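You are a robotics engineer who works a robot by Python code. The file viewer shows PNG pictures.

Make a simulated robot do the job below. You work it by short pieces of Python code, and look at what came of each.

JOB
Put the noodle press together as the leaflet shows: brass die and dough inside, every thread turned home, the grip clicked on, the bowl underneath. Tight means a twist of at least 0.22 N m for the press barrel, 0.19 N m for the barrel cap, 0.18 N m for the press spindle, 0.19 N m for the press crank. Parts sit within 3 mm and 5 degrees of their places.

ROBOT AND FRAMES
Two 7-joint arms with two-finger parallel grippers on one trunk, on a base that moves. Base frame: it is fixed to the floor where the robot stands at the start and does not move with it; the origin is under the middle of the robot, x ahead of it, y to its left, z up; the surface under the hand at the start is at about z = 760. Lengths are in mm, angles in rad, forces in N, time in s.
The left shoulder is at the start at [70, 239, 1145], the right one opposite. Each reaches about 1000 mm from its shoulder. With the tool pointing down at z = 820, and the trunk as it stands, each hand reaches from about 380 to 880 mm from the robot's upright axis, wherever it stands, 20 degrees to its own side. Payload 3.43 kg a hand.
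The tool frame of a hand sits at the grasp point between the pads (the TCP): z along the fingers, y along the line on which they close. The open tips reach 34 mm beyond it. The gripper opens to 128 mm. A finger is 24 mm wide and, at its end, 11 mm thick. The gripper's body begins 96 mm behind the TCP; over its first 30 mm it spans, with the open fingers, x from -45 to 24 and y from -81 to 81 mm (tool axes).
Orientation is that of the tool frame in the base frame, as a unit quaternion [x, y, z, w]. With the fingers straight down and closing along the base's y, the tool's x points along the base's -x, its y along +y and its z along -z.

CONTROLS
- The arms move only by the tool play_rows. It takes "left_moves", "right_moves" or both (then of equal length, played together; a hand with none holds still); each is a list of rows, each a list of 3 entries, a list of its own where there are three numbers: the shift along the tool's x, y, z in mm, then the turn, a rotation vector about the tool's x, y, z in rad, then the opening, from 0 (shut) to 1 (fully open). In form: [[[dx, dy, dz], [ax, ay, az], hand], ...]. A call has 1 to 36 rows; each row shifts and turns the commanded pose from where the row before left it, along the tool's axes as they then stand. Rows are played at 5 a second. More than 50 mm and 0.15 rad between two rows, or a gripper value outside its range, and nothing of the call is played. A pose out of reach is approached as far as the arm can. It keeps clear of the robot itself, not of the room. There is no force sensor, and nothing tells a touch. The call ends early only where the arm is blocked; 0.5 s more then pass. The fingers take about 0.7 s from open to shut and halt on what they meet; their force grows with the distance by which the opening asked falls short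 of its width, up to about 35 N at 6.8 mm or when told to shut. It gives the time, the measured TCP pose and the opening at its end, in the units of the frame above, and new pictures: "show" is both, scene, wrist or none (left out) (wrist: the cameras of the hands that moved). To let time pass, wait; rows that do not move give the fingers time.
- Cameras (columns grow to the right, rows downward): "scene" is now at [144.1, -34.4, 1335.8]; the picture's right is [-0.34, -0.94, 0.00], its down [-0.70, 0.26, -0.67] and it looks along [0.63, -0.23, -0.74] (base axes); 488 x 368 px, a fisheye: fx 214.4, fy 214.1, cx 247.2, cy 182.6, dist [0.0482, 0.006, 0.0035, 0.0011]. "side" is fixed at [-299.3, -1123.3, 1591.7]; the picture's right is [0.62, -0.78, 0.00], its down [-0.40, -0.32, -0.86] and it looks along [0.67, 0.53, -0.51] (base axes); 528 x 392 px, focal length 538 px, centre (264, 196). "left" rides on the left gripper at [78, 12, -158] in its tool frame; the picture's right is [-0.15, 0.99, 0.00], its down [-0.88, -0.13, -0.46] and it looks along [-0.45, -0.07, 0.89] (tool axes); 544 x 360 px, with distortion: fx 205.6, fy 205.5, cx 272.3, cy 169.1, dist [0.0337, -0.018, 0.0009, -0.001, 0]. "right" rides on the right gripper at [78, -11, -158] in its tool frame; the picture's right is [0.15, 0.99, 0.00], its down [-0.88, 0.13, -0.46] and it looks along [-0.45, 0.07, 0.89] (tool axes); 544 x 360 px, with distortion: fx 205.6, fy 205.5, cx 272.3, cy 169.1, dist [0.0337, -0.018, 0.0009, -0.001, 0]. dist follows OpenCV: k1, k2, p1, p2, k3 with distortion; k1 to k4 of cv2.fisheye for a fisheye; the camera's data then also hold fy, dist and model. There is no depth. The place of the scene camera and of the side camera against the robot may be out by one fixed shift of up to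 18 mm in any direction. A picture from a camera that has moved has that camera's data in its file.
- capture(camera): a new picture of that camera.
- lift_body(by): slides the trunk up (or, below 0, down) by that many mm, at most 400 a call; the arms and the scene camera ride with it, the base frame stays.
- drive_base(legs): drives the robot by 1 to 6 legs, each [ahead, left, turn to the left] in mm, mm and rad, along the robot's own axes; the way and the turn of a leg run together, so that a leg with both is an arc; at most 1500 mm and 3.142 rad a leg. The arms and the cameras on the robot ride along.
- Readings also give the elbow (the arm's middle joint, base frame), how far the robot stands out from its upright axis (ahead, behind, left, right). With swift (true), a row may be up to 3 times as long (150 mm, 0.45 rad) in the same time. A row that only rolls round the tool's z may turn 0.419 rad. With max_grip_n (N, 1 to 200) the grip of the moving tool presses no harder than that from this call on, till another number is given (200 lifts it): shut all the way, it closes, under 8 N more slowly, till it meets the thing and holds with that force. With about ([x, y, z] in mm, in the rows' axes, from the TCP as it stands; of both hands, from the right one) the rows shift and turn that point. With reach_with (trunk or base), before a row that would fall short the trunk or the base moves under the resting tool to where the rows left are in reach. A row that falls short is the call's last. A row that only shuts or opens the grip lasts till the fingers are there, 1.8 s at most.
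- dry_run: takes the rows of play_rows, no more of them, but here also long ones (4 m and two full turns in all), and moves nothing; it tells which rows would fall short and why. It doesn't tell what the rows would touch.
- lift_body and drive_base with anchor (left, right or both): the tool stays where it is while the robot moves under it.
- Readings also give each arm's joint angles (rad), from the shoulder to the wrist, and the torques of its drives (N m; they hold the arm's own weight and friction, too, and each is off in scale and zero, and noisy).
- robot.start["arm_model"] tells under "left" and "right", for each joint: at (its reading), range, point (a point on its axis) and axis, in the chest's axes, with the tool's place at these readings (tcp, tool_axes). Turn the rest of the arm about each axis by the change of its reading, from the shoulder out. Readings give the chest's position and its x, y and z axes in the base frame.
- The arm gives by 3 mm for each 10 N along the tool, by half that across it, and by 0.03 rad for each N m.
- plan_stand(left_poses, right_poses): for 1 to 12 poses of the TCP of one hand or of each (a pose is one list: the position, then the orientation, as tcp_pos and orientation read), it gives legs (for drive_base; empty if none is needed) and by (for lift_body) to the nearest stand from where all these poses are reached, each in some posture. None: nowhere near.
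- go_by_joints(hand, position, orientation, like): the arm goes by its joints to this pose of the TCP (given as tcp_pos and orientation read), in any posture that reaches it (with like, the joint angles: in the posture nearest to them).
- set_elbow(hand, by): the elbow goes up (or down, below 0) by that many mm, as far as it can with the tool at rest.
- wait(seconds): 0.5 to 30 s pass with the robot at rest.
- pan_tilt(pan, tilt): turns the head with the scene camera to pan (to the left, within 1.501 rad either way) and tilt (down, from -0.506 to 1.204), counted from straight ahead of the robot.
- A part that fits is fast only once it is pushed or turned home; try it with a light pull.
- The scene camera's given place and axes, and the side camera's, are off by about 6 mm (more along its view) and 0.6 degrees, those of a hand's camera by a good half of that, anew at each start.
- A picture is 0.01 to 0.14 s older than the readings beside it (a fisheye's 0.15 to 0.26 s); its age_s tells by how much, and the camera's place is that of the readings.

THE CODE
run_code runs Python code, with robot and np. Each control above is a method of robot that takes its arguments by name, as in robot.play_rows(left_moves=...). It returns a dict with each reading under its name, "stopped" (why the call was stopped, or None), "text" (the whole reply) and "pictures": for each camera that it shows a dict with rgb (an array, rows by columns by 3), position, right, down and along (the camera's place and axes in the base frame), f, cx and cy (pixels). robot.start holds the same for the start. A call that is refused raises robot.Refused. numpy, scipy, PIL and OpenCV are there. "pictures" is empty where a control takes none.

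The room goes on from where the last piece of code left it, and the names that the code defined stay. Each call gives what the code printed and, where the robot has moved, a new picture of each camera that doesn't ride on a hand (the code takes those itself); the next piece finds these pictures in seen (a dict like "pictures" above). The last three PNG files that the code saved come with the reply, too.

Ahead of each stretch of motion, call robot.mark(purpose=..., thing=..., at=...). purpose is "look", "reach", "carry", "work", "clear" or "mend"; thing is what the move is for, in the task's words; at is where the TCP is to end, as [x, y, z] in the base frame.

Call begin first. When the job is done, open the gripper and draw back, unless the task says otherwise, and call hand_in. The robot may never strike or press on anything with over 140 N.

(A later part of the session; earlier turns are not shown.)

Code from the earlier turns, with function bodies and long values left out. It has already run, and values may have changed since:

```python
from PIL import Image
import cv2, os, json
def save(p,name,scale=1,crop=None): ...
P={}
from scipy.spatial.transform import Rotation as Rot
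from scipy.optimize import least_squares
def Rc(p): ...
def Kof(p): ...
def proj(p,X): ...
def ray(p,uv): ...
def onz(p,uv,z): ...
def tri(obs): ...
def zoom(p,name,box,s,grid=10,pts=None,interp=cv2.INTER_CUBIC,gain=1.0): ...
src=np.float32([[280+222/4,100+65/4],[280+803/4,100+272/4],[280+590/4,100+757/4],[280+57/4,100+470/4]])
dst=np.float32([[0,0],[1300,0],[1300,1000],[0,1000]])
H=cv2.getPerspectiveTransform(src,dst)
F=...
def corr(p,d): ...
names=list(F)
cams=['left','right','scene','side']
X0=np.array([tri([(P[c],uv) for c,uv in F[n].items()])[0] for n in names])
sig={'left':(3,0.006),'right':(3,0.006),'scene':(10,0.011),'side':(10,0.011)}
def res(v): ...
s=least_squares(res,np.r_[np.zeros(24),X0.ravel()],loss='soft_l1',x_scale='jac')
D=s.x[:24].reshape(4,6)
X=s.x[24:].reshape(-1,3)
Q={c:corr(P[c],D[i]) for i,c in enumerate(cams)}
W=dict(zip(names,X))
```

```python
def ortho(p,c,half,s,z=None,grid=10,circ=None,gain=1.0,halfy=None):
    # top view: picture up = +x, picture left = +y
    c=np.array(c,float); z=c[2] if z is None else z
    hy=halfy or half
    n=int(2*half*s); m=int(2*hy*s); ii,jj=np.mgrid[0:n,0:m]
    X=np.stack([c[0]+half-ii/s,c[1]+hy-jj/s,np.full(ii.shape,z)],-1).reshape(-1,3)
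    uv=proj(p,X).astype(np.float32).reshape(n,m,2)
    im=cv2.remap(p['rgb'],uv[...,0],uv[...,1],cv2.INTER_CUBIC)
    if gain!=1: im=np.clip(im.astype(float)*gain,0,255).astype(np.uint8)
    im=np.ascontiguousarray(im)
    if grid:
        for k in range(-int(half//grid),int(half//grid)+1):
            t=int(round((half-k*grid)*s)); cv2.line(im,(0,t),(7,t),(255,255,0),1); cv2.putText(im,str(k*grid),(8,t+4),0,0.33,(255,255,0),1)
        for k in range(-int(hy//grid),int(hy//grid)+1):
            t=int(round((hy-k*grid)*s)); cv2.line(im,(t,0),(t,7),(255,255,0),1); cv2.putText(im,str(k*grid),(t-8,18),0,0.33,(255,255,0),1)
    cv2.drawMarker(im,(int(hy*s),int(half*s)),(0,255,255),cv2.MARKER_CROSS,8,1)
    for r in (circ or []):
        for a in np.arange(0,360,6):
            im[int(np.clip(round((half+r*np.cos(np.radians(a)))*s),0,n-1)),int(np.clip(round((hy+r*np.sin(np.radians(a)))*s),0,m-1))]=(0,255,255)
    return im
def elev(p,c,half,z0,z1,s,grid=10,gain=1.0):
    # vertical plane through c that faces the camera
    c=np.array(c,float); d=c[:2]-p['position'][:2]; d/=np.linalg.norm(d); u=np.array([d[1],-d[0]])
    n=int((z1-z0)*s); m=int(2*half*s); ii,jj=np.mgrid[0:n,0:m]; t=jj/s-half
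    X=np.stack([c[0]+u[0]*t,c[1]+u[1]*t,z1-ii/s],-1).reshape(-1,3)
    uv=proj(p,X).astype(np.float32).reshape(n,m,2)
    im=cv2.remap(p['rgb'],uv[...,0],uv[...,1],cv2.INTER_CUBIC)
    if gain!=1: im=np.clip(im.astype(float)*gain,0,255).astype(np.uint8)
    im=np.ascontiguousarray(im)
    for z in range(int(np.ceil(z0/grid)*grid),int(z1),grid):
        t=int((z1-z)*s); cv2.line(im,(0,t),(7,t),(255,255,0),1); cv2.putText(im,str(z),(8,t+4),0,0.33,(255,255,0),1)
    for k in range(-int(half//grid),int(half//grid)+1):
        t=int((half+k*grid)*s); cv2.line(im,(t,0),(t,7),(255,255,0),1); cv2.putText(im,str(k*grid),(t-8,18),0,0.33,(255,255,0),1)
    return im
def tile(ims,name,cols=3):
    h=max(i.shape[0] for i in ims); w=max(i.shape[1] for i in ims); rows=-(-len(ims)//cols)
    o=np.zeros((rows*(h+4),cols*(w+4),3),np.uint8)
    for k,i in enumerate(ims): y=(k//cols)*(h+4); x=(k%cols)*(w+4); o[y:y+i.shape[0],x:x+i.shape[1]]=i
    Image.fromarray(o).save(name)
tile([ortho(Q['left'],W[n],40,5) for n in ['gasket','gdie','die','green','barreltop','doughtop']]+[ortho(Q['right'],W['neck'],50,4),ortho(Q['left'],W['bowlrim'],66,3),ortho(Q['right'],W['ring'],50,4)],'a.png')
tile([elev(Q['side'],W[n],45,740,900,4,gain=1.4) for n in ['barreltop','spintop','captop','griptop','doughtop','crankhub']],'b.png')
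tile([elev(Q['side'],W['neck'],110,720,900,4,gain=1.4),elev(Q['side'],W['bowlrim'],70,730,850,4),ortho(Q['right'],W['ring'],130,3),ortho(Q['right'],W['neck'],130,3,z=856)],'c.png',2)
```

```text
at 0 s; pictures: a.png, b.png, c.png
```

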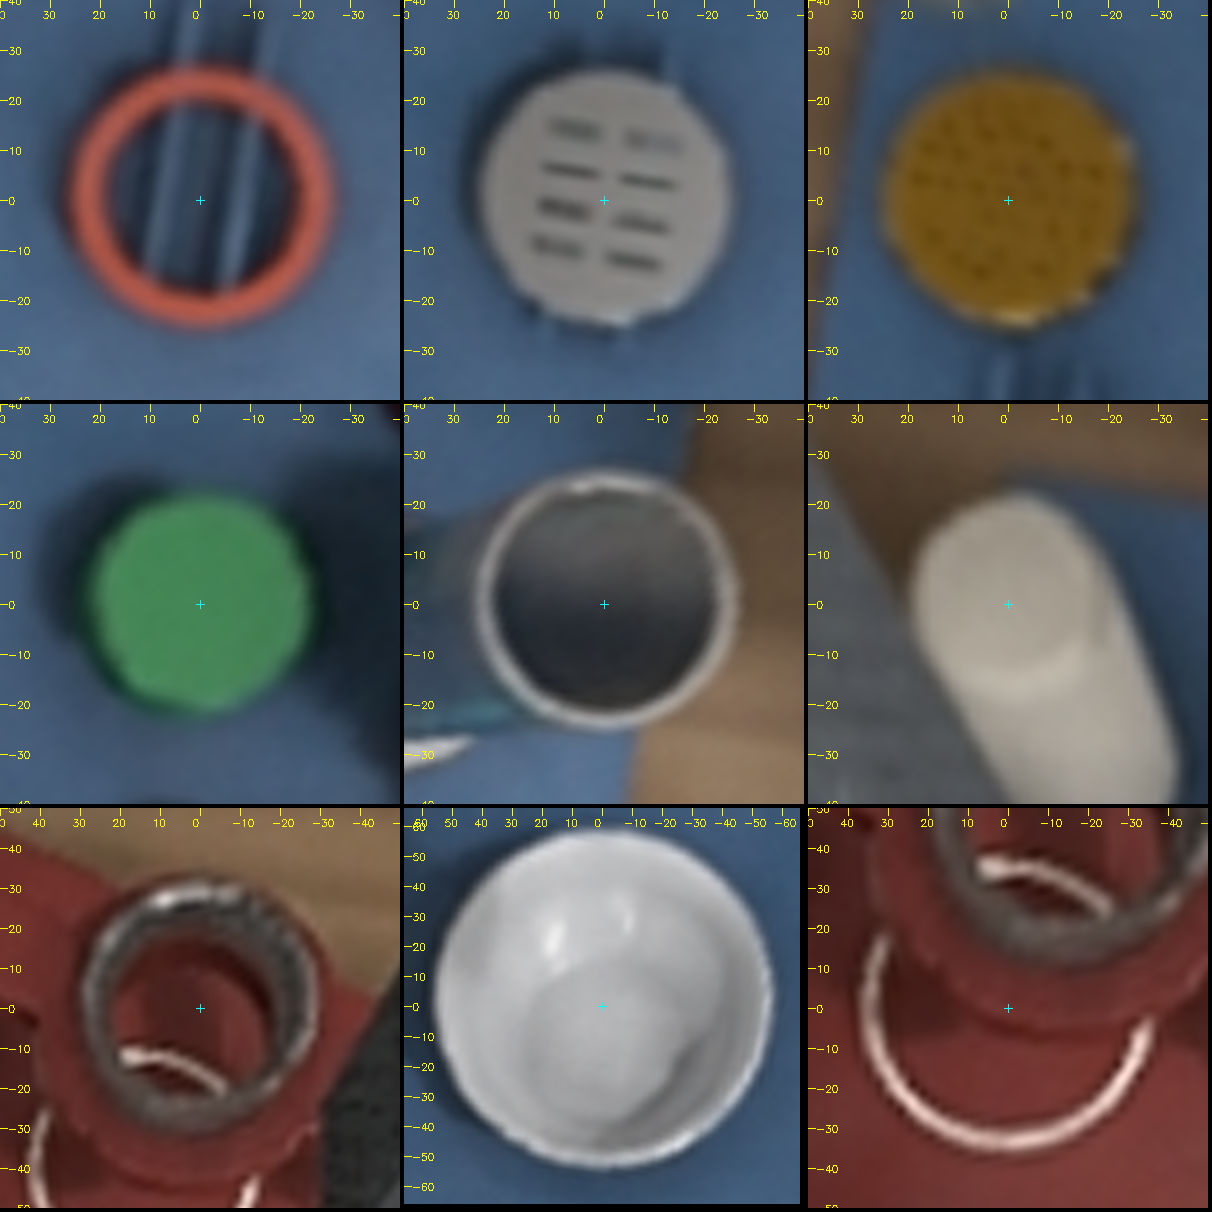

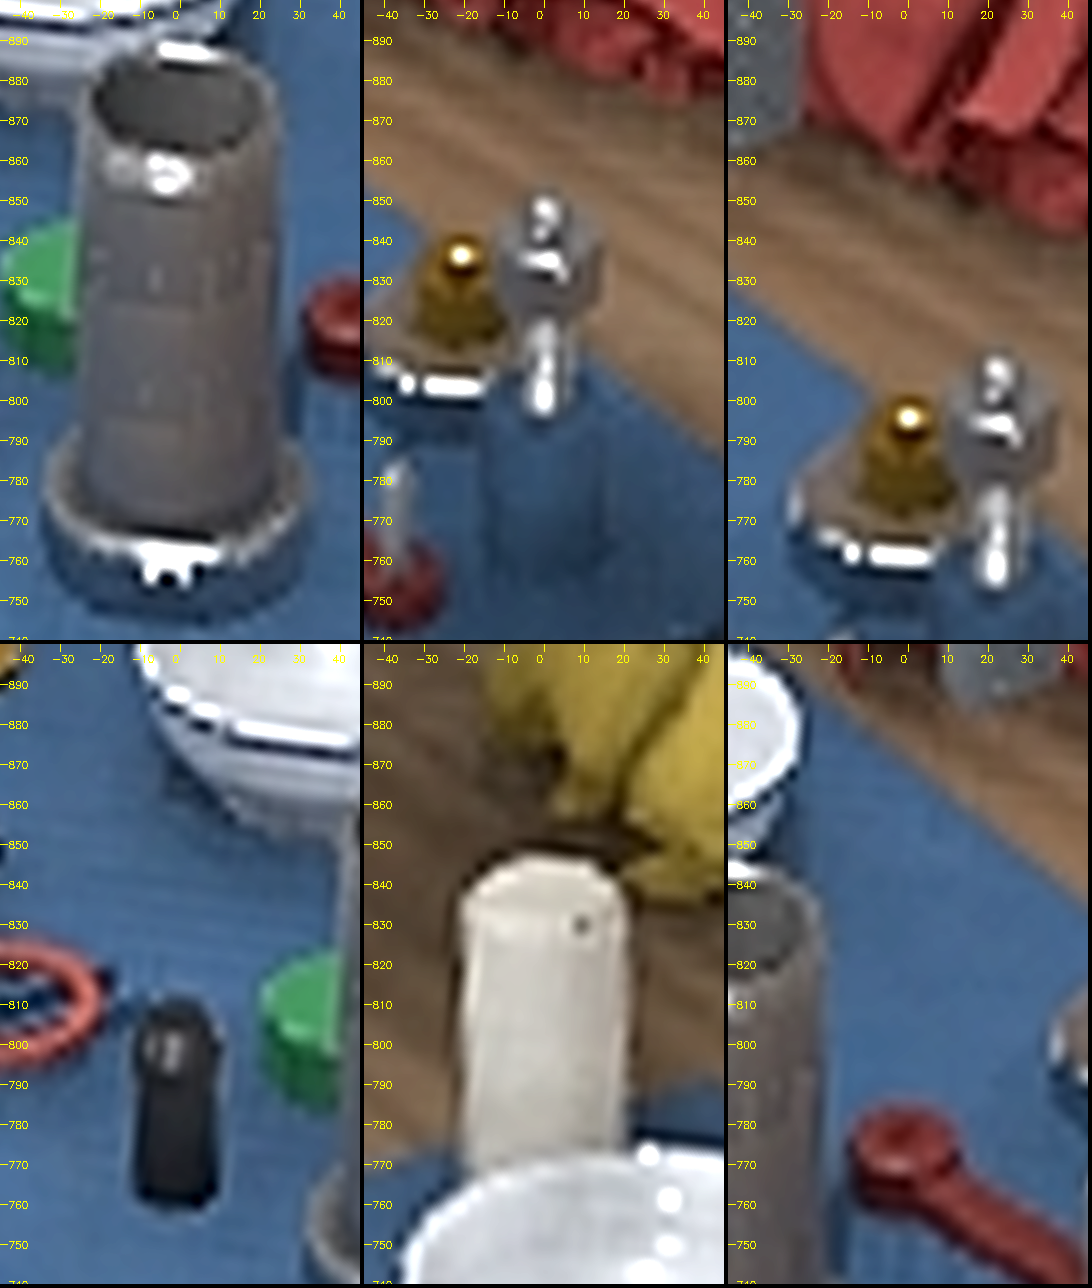

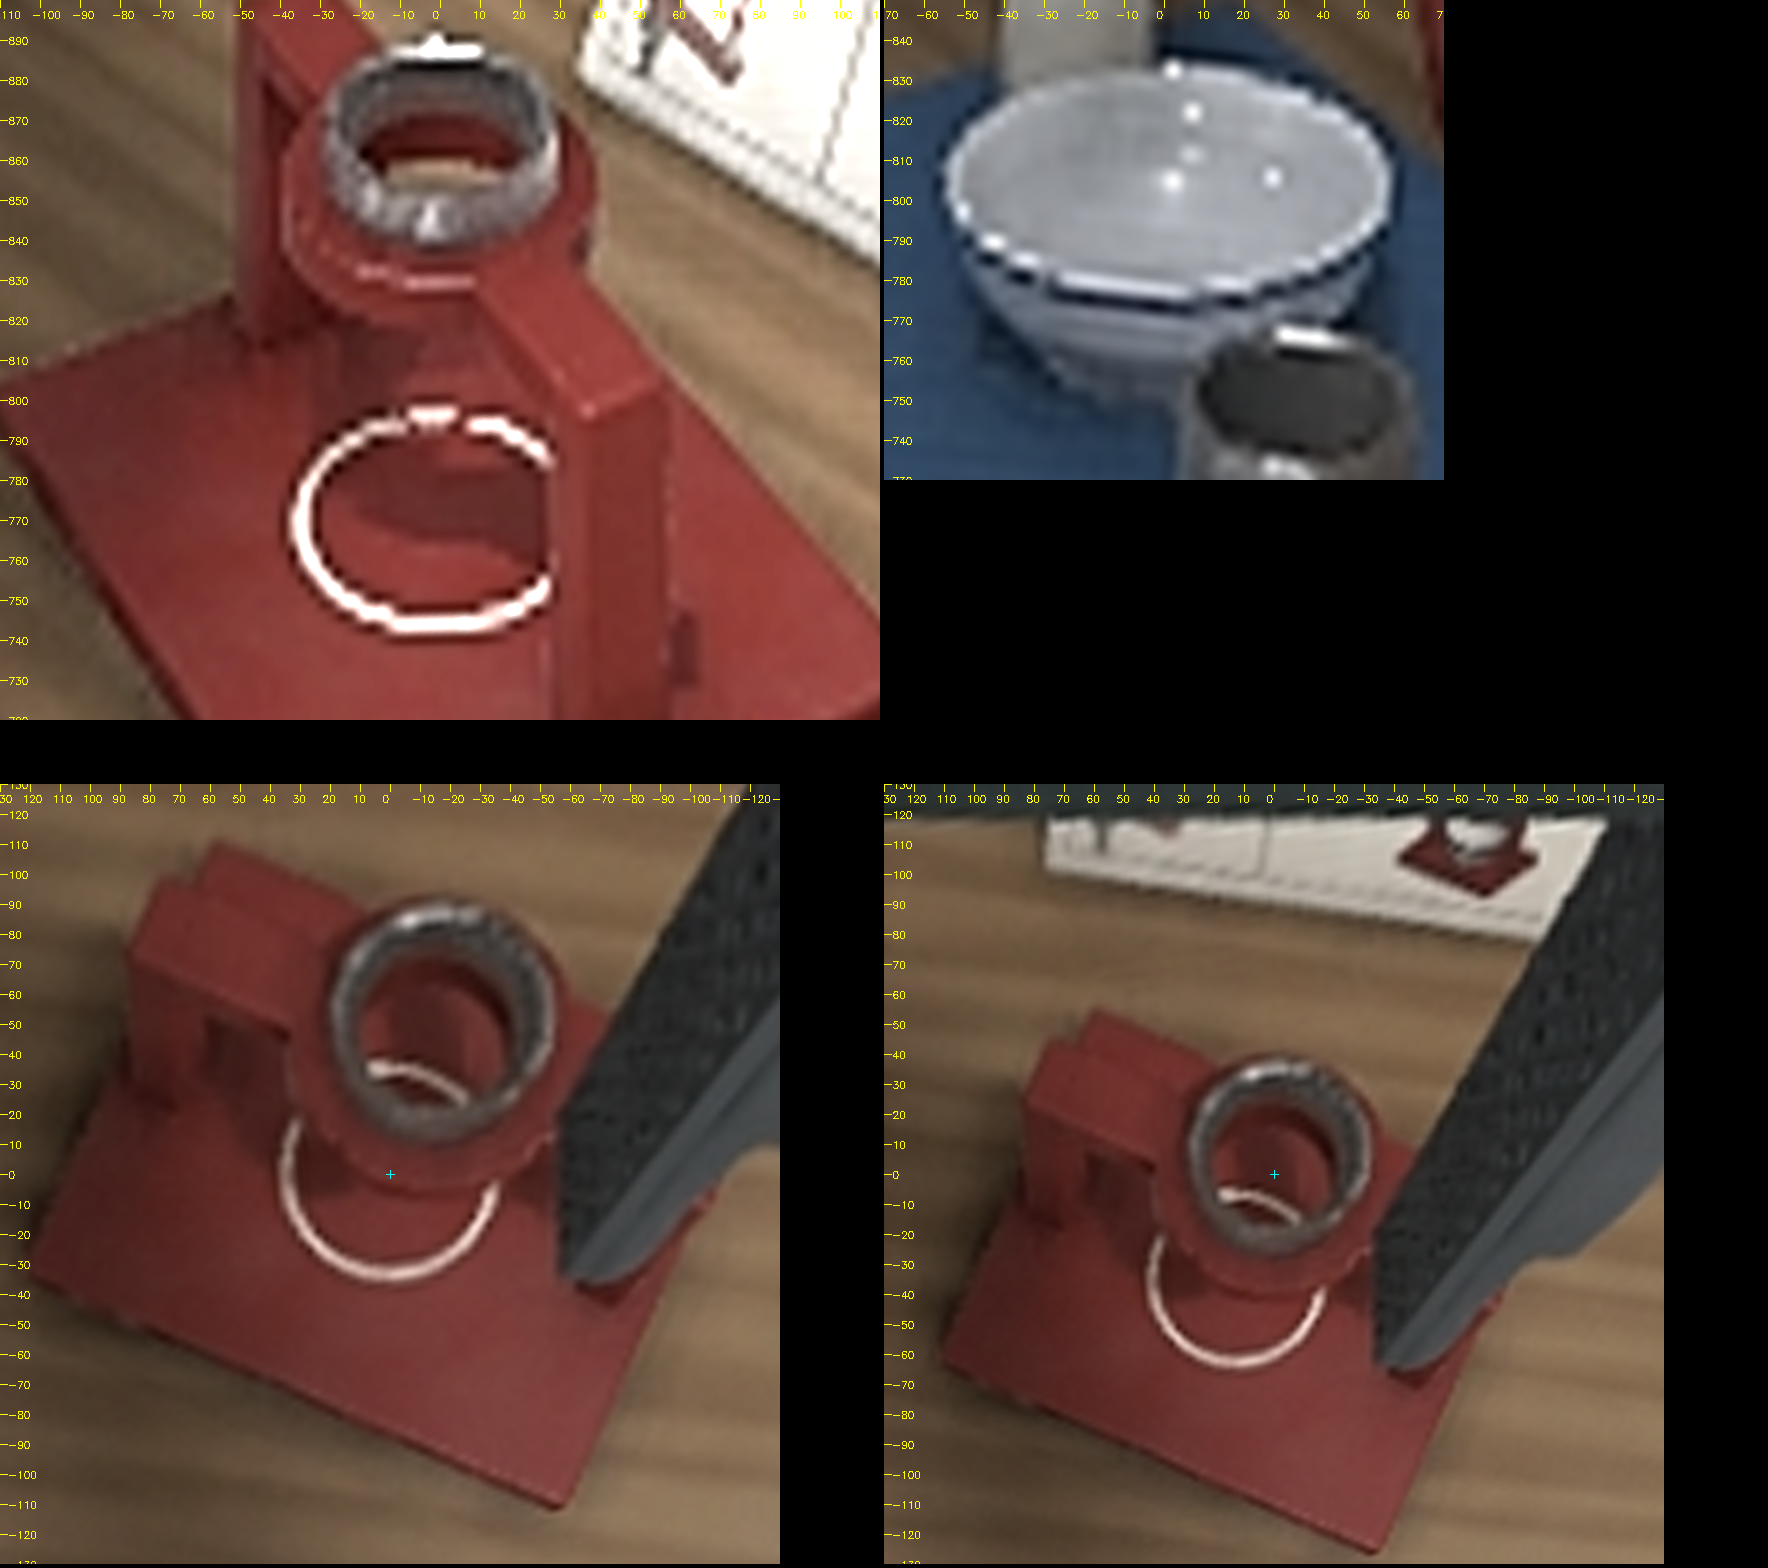

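```python
print('table edge', onz(Q['left'],[(100,16),(270,20),(450,26)],760), onz(Q['right'],[(150,7),(300,64),(500,145)],760))
print('table right end',onz(Q['right'],[(50,10),(70,180)],760), onz(Q['side'],[(322,391),(505,272)],760))
print('leaflet TL',tri([(Q['side'],(335.5,116.3)),(Q['scene'],(275.8,75.8)),(Q['left'],(31,336))]))
print('leaflet BL',tri([(Q['side'],(294.2,217.3)),(Q['scene'],(282.7,149)),(Q['left'],(100.5,189.5))]))
print('leaflet BR',tri([(Q['side'],(427.5,289.3)),(Q['scene'],(362.6,139)),(Q['right'],(101,170))]))
print('base', tri([(Q['right'],(343,52)),(Q['scene'],(207,327))]), tri([(Q['right'],(404,55)),(Q['scene'],(254,313))]))
AM=robot.start['arm_model']
def fk(h,q,full=False):
    m=AM[h]; R=np.eye(3); t=np.zeros(3); pts=[]; axs=[]
    for i in range(7):
        a=np.array(m['axis'][i]); a=a/np.linalg.norm(a); p=np.array(m['point'][i])
        pts.append(R@p+t); axs.append(R@a)
        Ri=Rot.from_rotvec(a*(q[i]-m['at'][i])).as_matrix()
        t=t+R@(p-Ri@p); R=R@Ri
    pos=R@np.array(m['tcp'])+t; Rt=R@np.array(m['tool_axes']).T
    return (pos,Rt,np.array(pts),np.array(axs)) if full else (pos,Rt)
zoom(P['scene'],'a.png',(0,0,488,368),2.6,grid=20)
zoom(P['side'],'b.png',(0,0,528,392),2.4,grid=20)
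```

```text
table edge [[ 390.198 -226.126  760.   ]
 [ 439.387   74.029  760.   ]
 [ 495.514  397.628  760.   ]] [[ 309.339 -655.98   760.   ]
 [ 360.196 -362.605  760.   ]
 [ 464.014  159.205  760.   ]]
table right end [[ 338.325 -843.262  760.   ]
 [ 718.924 -908.947  760.   ]] [[ 288.026 -789.801  760.   ]
 [ 847.175 -946.429  760.   ]]
leaflet TL (array([ 883.826, -431.569, 1016.906]), [array([ 0.1, -0.9]), array([ 0.2, -0.1]), array([ 1.3, -1.6])])
leaflet BL (array([ 732.682, -410.791,  758.63 ]), [array([ 0. , -0.1]), array([ 0.2, -0.4]), array([ 0.7, -0.6])])
leaflet BR (array([ 676.896, -825.426,  757.814]), [array([-0.1,  0. ]), array([-0.3, -0.1]), array([-0.7, -0.4])])
base (array([ 283.142,  142.212, -421.76 ]), [array([ 8.7, 10.5]), array([12.2,  4.1])]) (array([257.648, -71.299, 574.996]), [array([  0.7, -16.4]), array([-7.8, -9.1])])
at 0 s; pictures: a.png, b.png
```

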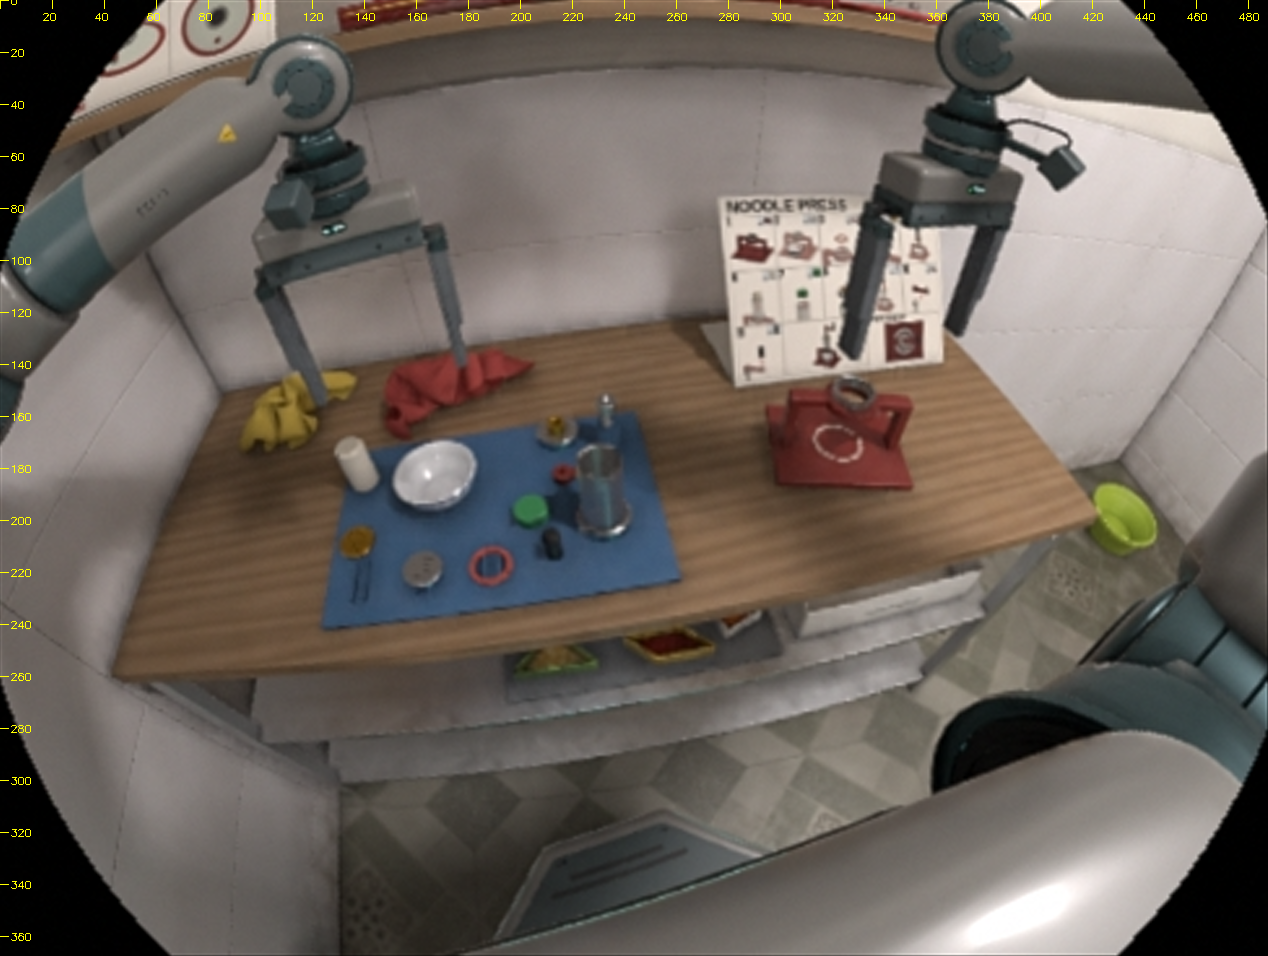

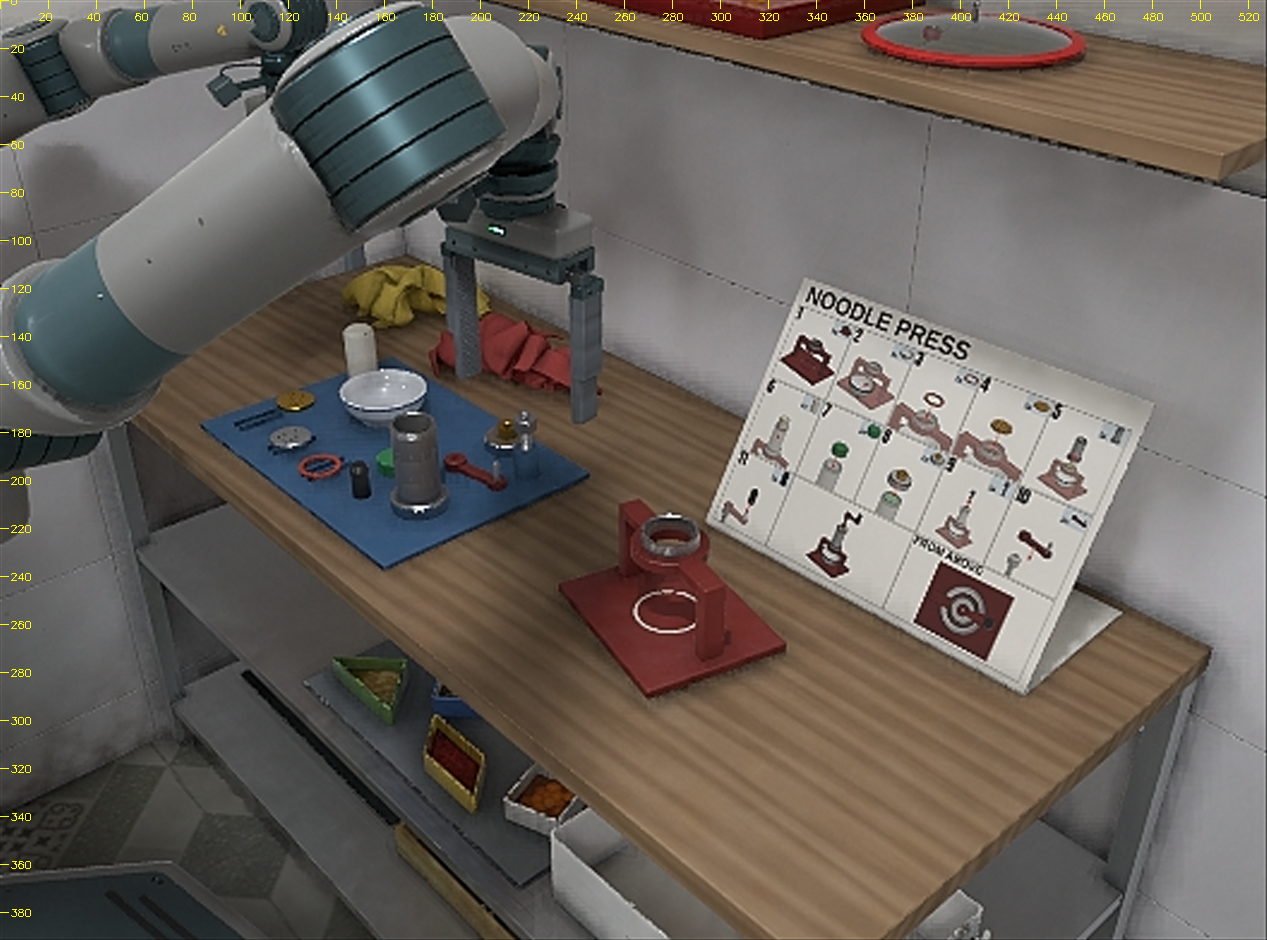

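```python
un=np.array([0.986,-0.168,0])
def onplane(p,uv,n,d0):
    d=ray(p,uv)[0]; return p['position']+d*(d0-n@p['position'])/(n@d)
print('shelf/wall',onplane(Q['scene'],(280,26),un,1000))
for u in [650,700,750,800]:
    print(u,onplane(Q['scene'],(260,8.5),un,u).round(),onplane(Q['side'],(508,74),un,u).round(),onplane(Q['side'],(360,42),un,u).round())
for z in [150,200,250,300,350]:
    print(z,onz(Q['right'],[(343,52),(404,55)],z).round().tolist(),onz(Q['scene'],[(207,327),(254,313)],z).round().tolist())
def Rdown(yaw,tilt=0,tdir=None):
    # fingers down; yaw = angle of the tool's y from the base's y (counter-clockwise from above); tilt: the tips lean towards tdir
    R=Rot.from_euler('z',yaw,degrees=True).as_matrix()@np.diag([-1.,1,-1])
    if tilt:
        d=np.array([np.cos(np.radians(tdir)),np.sin(np.radians(tdir)),0]); ax=np.cross([0,0,-1.],d)
        R=Rot.from_rotvec(ax*np.radians(tilt)).as_matrix()@R
    return R
def ik(h,pos,R,q0,chest,head=0,w=0.02):
    Rh=Rot.from_euler('z',head).as_matrix(); p=Rh.T@(np.array(pos)-chest); Rr=Rh.T@R
    rg=np.array(AM[h]['range'])
    def f(q):
        a,b=fk(h,q); return np.r_[a-p,200*Rot.from_matrix(b@Rr.T).as_rotvec(),w*(q-q0)]
    s=least_squares(f,np.clip(q0,rg[:,0]+1e-3,rg[:,1]-1e-3),bounds=(rg[:,0],rg[:,1]))
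    return s.x,np.linalg.norm(s.fun[:6])
qL=np.array(robot.start['left_joint angles']); qR=np.array(robot.start['right_joint angles'])
for chest,head in [((0,-280,1145),-0.17),((0,-280,1245),-0.17),((0,-230,1225),-0.17)]:
    chest=np.array(chest,float); print(chest,head)
    for n,p,R in [('dough',(729,171,860),Rdown(0)),('die',(623,185,797),Rdown(0)),('gasket',(525,17,805),Rdown(0)),('barrel',(548,-132,880),Rdown(0)),('neck',(558,-488,905),Rdown(0)),('cap',(558,-488,1000),Rdown(0)),('top',(558,-488,1150),Rdown(0))]:
        q,e=ik('left',p,R,qL,chest,head,w=0.5); print(n,q.round(2),round(e,1))
```

```text
shelf/wall [ 935.433 -462.281 1206.272]
650 [ 618. -242. 1294.] [ 501. -929. 1334.] [ 546. -666. 1325.]
700 [ 665. -262. 1291.] [ 554. -917. 1317.] [ 602. -636. 1309.]
750 [ 713. -282. 1288.] [ 607. -905. 1301.] [ 657. -606. 1292.]
800 [ 760. -303. 1284.] [ 659. -892. 1284.] [ 713. -576. 1275.]
150 [[277.0, -104.0, 150.0], [249.0, 176.0, 150.0]] [[274.0, 137.0, 150.0], [266.0, -113.0, 150.0]]
200 [[281.0, -119.0, 200.0], [255.0, 149.0, 200.0]] [[268.0, 130.0, 200.0], [261.0, -109.0, 200.0]]
250 [[285.0, -133.0, 250.0], [260.0, 122.0, 250.0]] [[262.0, 123.0, 250.0], [255.0, -106.0, 250.0]]
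300 [[289.0, -148.0, 300.0], [265.0, 94.0, 300.0]] [[257.0, 115.0, 300.0], [250.0, -103.0, 300.0]]
350 [[293.0, -162.0, 350.0], [271.0, 67.0, 350.0]] [[251.0, 108.0, 350.0], [244.0, -99.0, 350.0]]
[   0. -280. 1145.] -0.17
dough [ 1.45  1.05 -1.52  1.23 -1.61  1.51 -2.79] 0.0
die [ 1.35  1.28 -1.6   1.61 -1.64  1.34 -2.63] 0.0
gasket [ 1.34  1.2  -1.6   2.12 -1.77  1.41 -2.04] 0.0
barrel [ 1.44  0.86 -1.49  2.08 -1.65  1.6  -1.75] 0.0
neck [ 1.52  0.02 -1.52  1.41 -1.62  1.61 -1.58] 0.0
cap [ 1.66  0.01 -1.45  1.38 -1.5   1.71 -1.58] 0.0
top [ 1.88 -0.05 -1.35  1.19 -1.35  1.87 -1.67] 0.0
[   0. -280. 1245.] -0.17
dough [ 1.3   1.   -1.55  1.15 -1.62  1.33 -2.82] 0.0
die [ 1.2   1.21 -1.65  1.5  -1.68  1.14 -2.65] 0.0
gasket [ 1.19  1.14 -1.69  2.01 -1.93  1.23 -2.03] 0.0
barrel [ 1.29  0.84 -1.58  2.02 -1.83  1.46 -1.77] 0.0
neck [ 1.39  0.01 -1.6   1.37 -1.74  1.51 -1.6 ] 0.0
cap [ 1.52  0.02 -1.53  1.41 -1.63  1.61 -1.58] 0.0
top [ 1.73 -0.01 -1.42  1.34 -1.44  1.76 -1.6 ] 0.0
[   0. -230. 1225.] -0.17
dough [ 1.34  0.98 -1.55  1.25 -1.64  1.37 -2.69] 0.0
die [ 1.24  1.18 -1.64  1.6  -1.72  1.2  -2.51] 0.0
gasket [ 1.21  1.05 -1.66  2.05 -1.92  1.31 -1.92] 0.0
barrel [ 1.33  0.73 -1.56  2.   -1.8   1.51 -1.69] 0.0
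neck [ 1.42 -0.12 -1.59  1.21 -1.7   1.52 -1.64] 0.0
cap [ 1.55 -0.11 -1.52  1.24 -1.6   1.62 -1.62] 0.0
top [ 1.77 -0.14 -1.41  1.14 -1.44  1.77 -1.67] 0.0
at 0 s; pictures: none, as the robot has not moved
```

```python
from scipy.spatial.transform import Slerp
LAST=dict(robot.start)
GR={'left':1.0,'right':1.0}
def pose(h,r=None):
    r=r or LAST
    return np.array(r[h+'_tcp_pos'],float),Rot.from_quat(r[h+'_orientation']).as_matrix()
def rows_from(p0,R0,seq):
    rows=[]
    for p,R,g in seq:
        rows.append([(R0.T@(p-p0)).round(3).tolist(),Rot.from_matrix(R0.T@R).as_rotvec().round(5).tolist(),float(np.clip(g,0,1))]); p0,R0=p,R
    return rows
p0,R0=pose('left')
for z in [1090,1010]:
    seq=[(np.array([588,-130,z*1.]),Rdown(10),1)]+[(np.array([588,-130,z*1.]),Rdown(y),1) for y in list(range(-10,-71,-20))+list(range(-40,281,20))]
    r=robot.dry_run(left_moves=rows_from(p0,R0,seq)); print(z,r['text'])
print(robot.capture(camera='left').keys())
```

```text
1090 every row is in reach
1010 every row is in reach
dict_keys(['stopped', 'text', 'taken', 'pictures'])
at 0 s; pictures: scene, side
```

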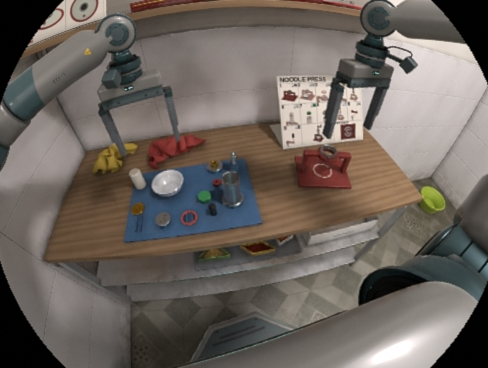

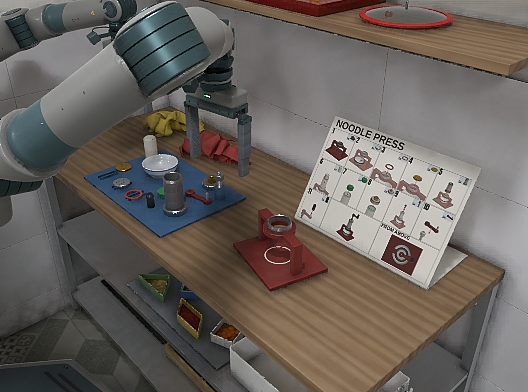

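```python
a=robot.capture(camera='left')['pictures']['left']['rgb'].astype(float); b=robot.capture(camera='left')['pictures']['left']['rgb'].astype(float)
print('noise',np.std(a-b))
NOM={}
for h in ['left','right']:
    p,R=pose(h); NOM[h]=(R.T@(P[h]['position']-p), Rc(P[h])@R); print(h,NOM[h])
ims=[]
for h,boxes in [('left',[(180,135,240,195),(320,120,380,180)]),('right',[(170,115,230,175),(320,135,380,195)])]:
    p,R=pose(h)
    pts=[p+R@np.array([x,s*y,z]) for s in(-1,1) for x in(-12,12) for y in(64,75) for z in (34,0)]
    for bx in boxes: ims.append(zoom(Q[h],None,bx,9,pts=proj(Q[h],pts),gain=1.4))
tile(ims,'a.png',2)
c=W['bowlrim']; th=np.radians(np.arange(0,360,5))
def circ3(c,r,z,th=th): return np.stack([c[0]+r*np.cos(th),c[1]+r*np.sin(th),np.full(len(th),z)],1)
prof=[(56,805),(52,792),(45,780),(35,769),(28,762)]
pts=np.vstack([circ3(c+[2,0,0],r,z) for r,z in prof])
tile([zoom(Q['side'],None,(135,148,185,185),14,pts=proj(Q['side'],pts),gain=1.3),zoom(Q['side'],None,(135,148,185,185),14,gain=1.3),zoom(Q['right'],None,(405,195,465,240),11.5,pts=proj(Q['right'],pts)),zoom(Q['scene'],None,(145,163,195,200),14,pts=proj(Q['scene'],pts))],'b.png',2)
```

```text
noise 1.0869523776882475
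left (array([  78.217,   10.317, -158.624]), array([[-0.147,  0.989,  0.001],
       [-0.88 , -0.13 , -0.457],
       [-0.452, -0.068,  0.89 ]]))
right (array([  77.416,   -9.984, -157.866]), array([[ 0.145,  0.989,  0.002],
       [-0.88 ,  0.13 , -0.457],
       [-0.453,  0.065,  0.889]]))
at 0 s; pictures: a.png, b.png
```

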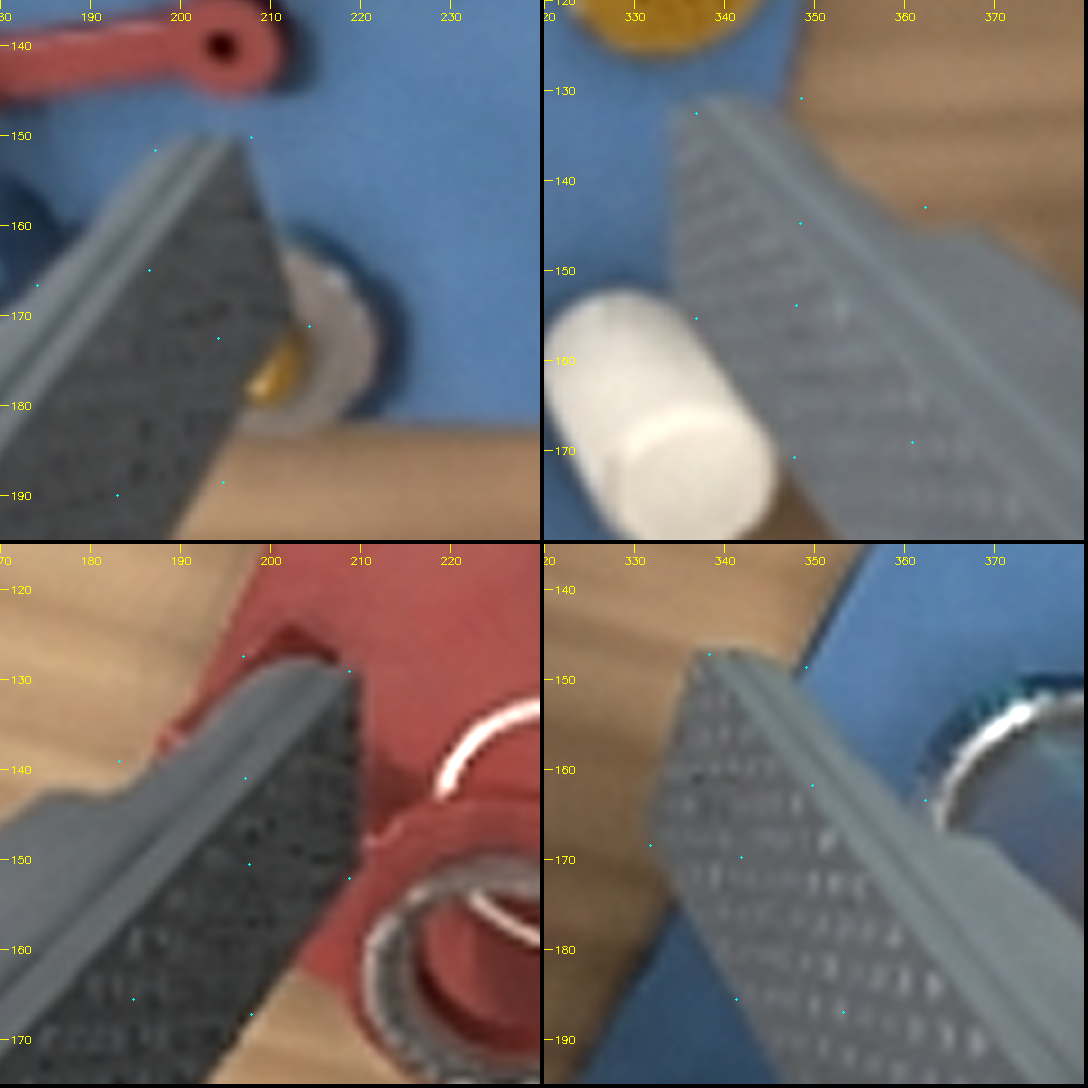

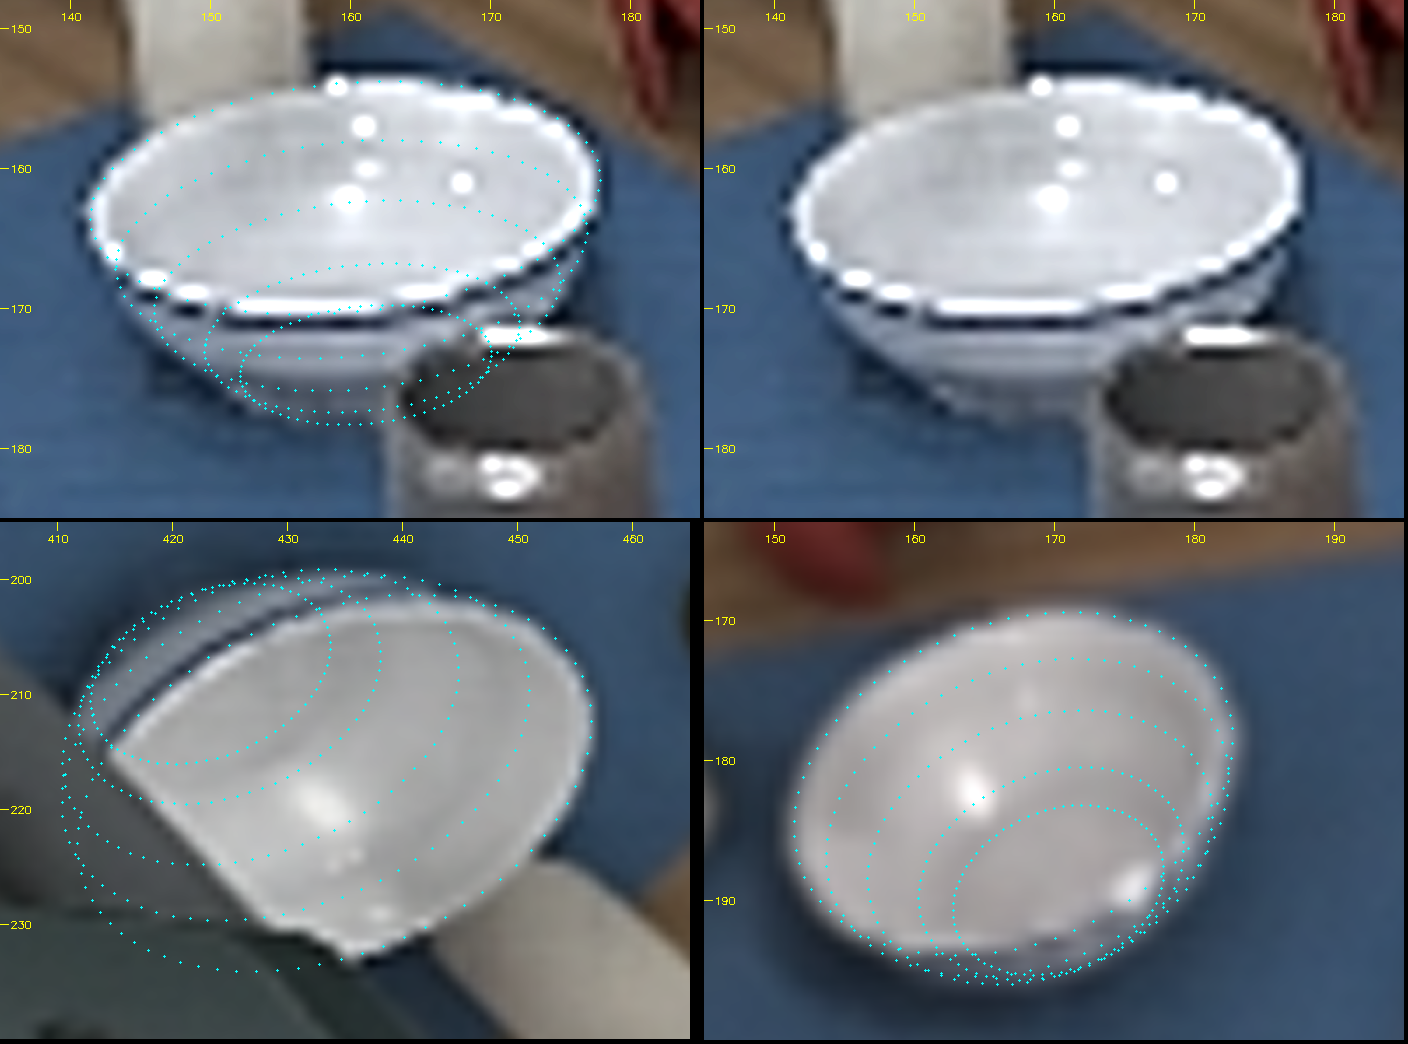

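```python
SH=[]   # all hand pictures with the readings beside them
def upd(r):
    global LAST
    LAST=r
    if r['stopped']: print('STOPPED',r['stopped'])
def snap(h,tag,n=3):
    ps=[robot.capture(camera=h)['pictures'][h] for i in range(n)]
    p=dict(ps[-1]); p['rgb']=np.mean([q['rgb'] for q in ps],0).round().astype(np.uint8); p['tag']=tag; p['cam']=h
    if h in('left','right'): p['tcp']=pose(h); p['width']=LAST[h+'_width']
    SH.append(p); return p
for c in cams: P[c]['tag']='start'; P[c]['cam']=c
for h in ['left','right']: P[h]['tcp']=pose(h); P[h]['width']=128
SH+= [P[c] for c in cams]
robot.mark(purpose='reach',thing='bowl',at=[589,57,1058])
r=robot.drive_base(legs=[[22,-259,-0.17]],anchor='left'); upd(r); print(r['text'])
L1=snap('left','afterdrive'); R1=snap('right','afterdrive')
for h,p in [('left',L1),('right',R1)]:
    t,R=pose(h); print(h,R.T@(p['position']-t),Rc(p)@R)
save(L1,'a.png',2); save(R1,'b.png',2)
```

```text
time_s: 6.0
left_tcp_pos: [590.8, 58.0, 1057.9]
left_orientation: [0.002, 1.0, 0.0, -0.001]
left_width: 127.8
left_joint angles: [1.681, 1.129, -1.295, 1.881, -1.405, 1.911, -2.187]
left_joint torques: [18.17, -2.61, 8.7, 0.8, 0.13, -0.2, -0.27]
left_elbow: [380.3, 296.9, 1176.9]
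right_tcp_pos: [366.0, -736.2, 1081.0]
right_orientation: [0.086, 0.996, 0.001, 0.0]
right_width: 128.2
right_joint angles: [-0.23, 2.189, 0.325, 2.11, 2.119, -1.307, 0.641]
right_joint torques: [11.48, 16.2, 7.54, -6.67, -0.13, 0.21, -0.2]
right_elbow: [57.6, -856.8, 1387.2]
trunk travel left (down, up): [-626.0, 314.0]
robot x, y, heading: [-2.0, -256.3, -0.171]
stands out: [585.0, 299.0, 692.0, 671.0]
chest position: [4.0, -259.2, 1145.5]
chest axes: [[0.9853, -0.1711, -0.003], [0.1711, 0.9853, -0.0001], [0.003, -0.0004, 1.0]]
head pan, tilt: [-0.351, 0.834]
left [  77.76    10.99  -157.445] [[-0.145  0.989  0.   ]
 [-0.881 -0.129 -0.456]
 [-0.451 -0.066  0.89 ]]
right [  76.128   -9.168 -158.805] [[ 0.147  0.989 -0.   ]
 [-0.881  0.131 -0.454]
 [-0.449  0.067  0.891]]
at 6 s; pictures: scene, side, a.png, b.png
```

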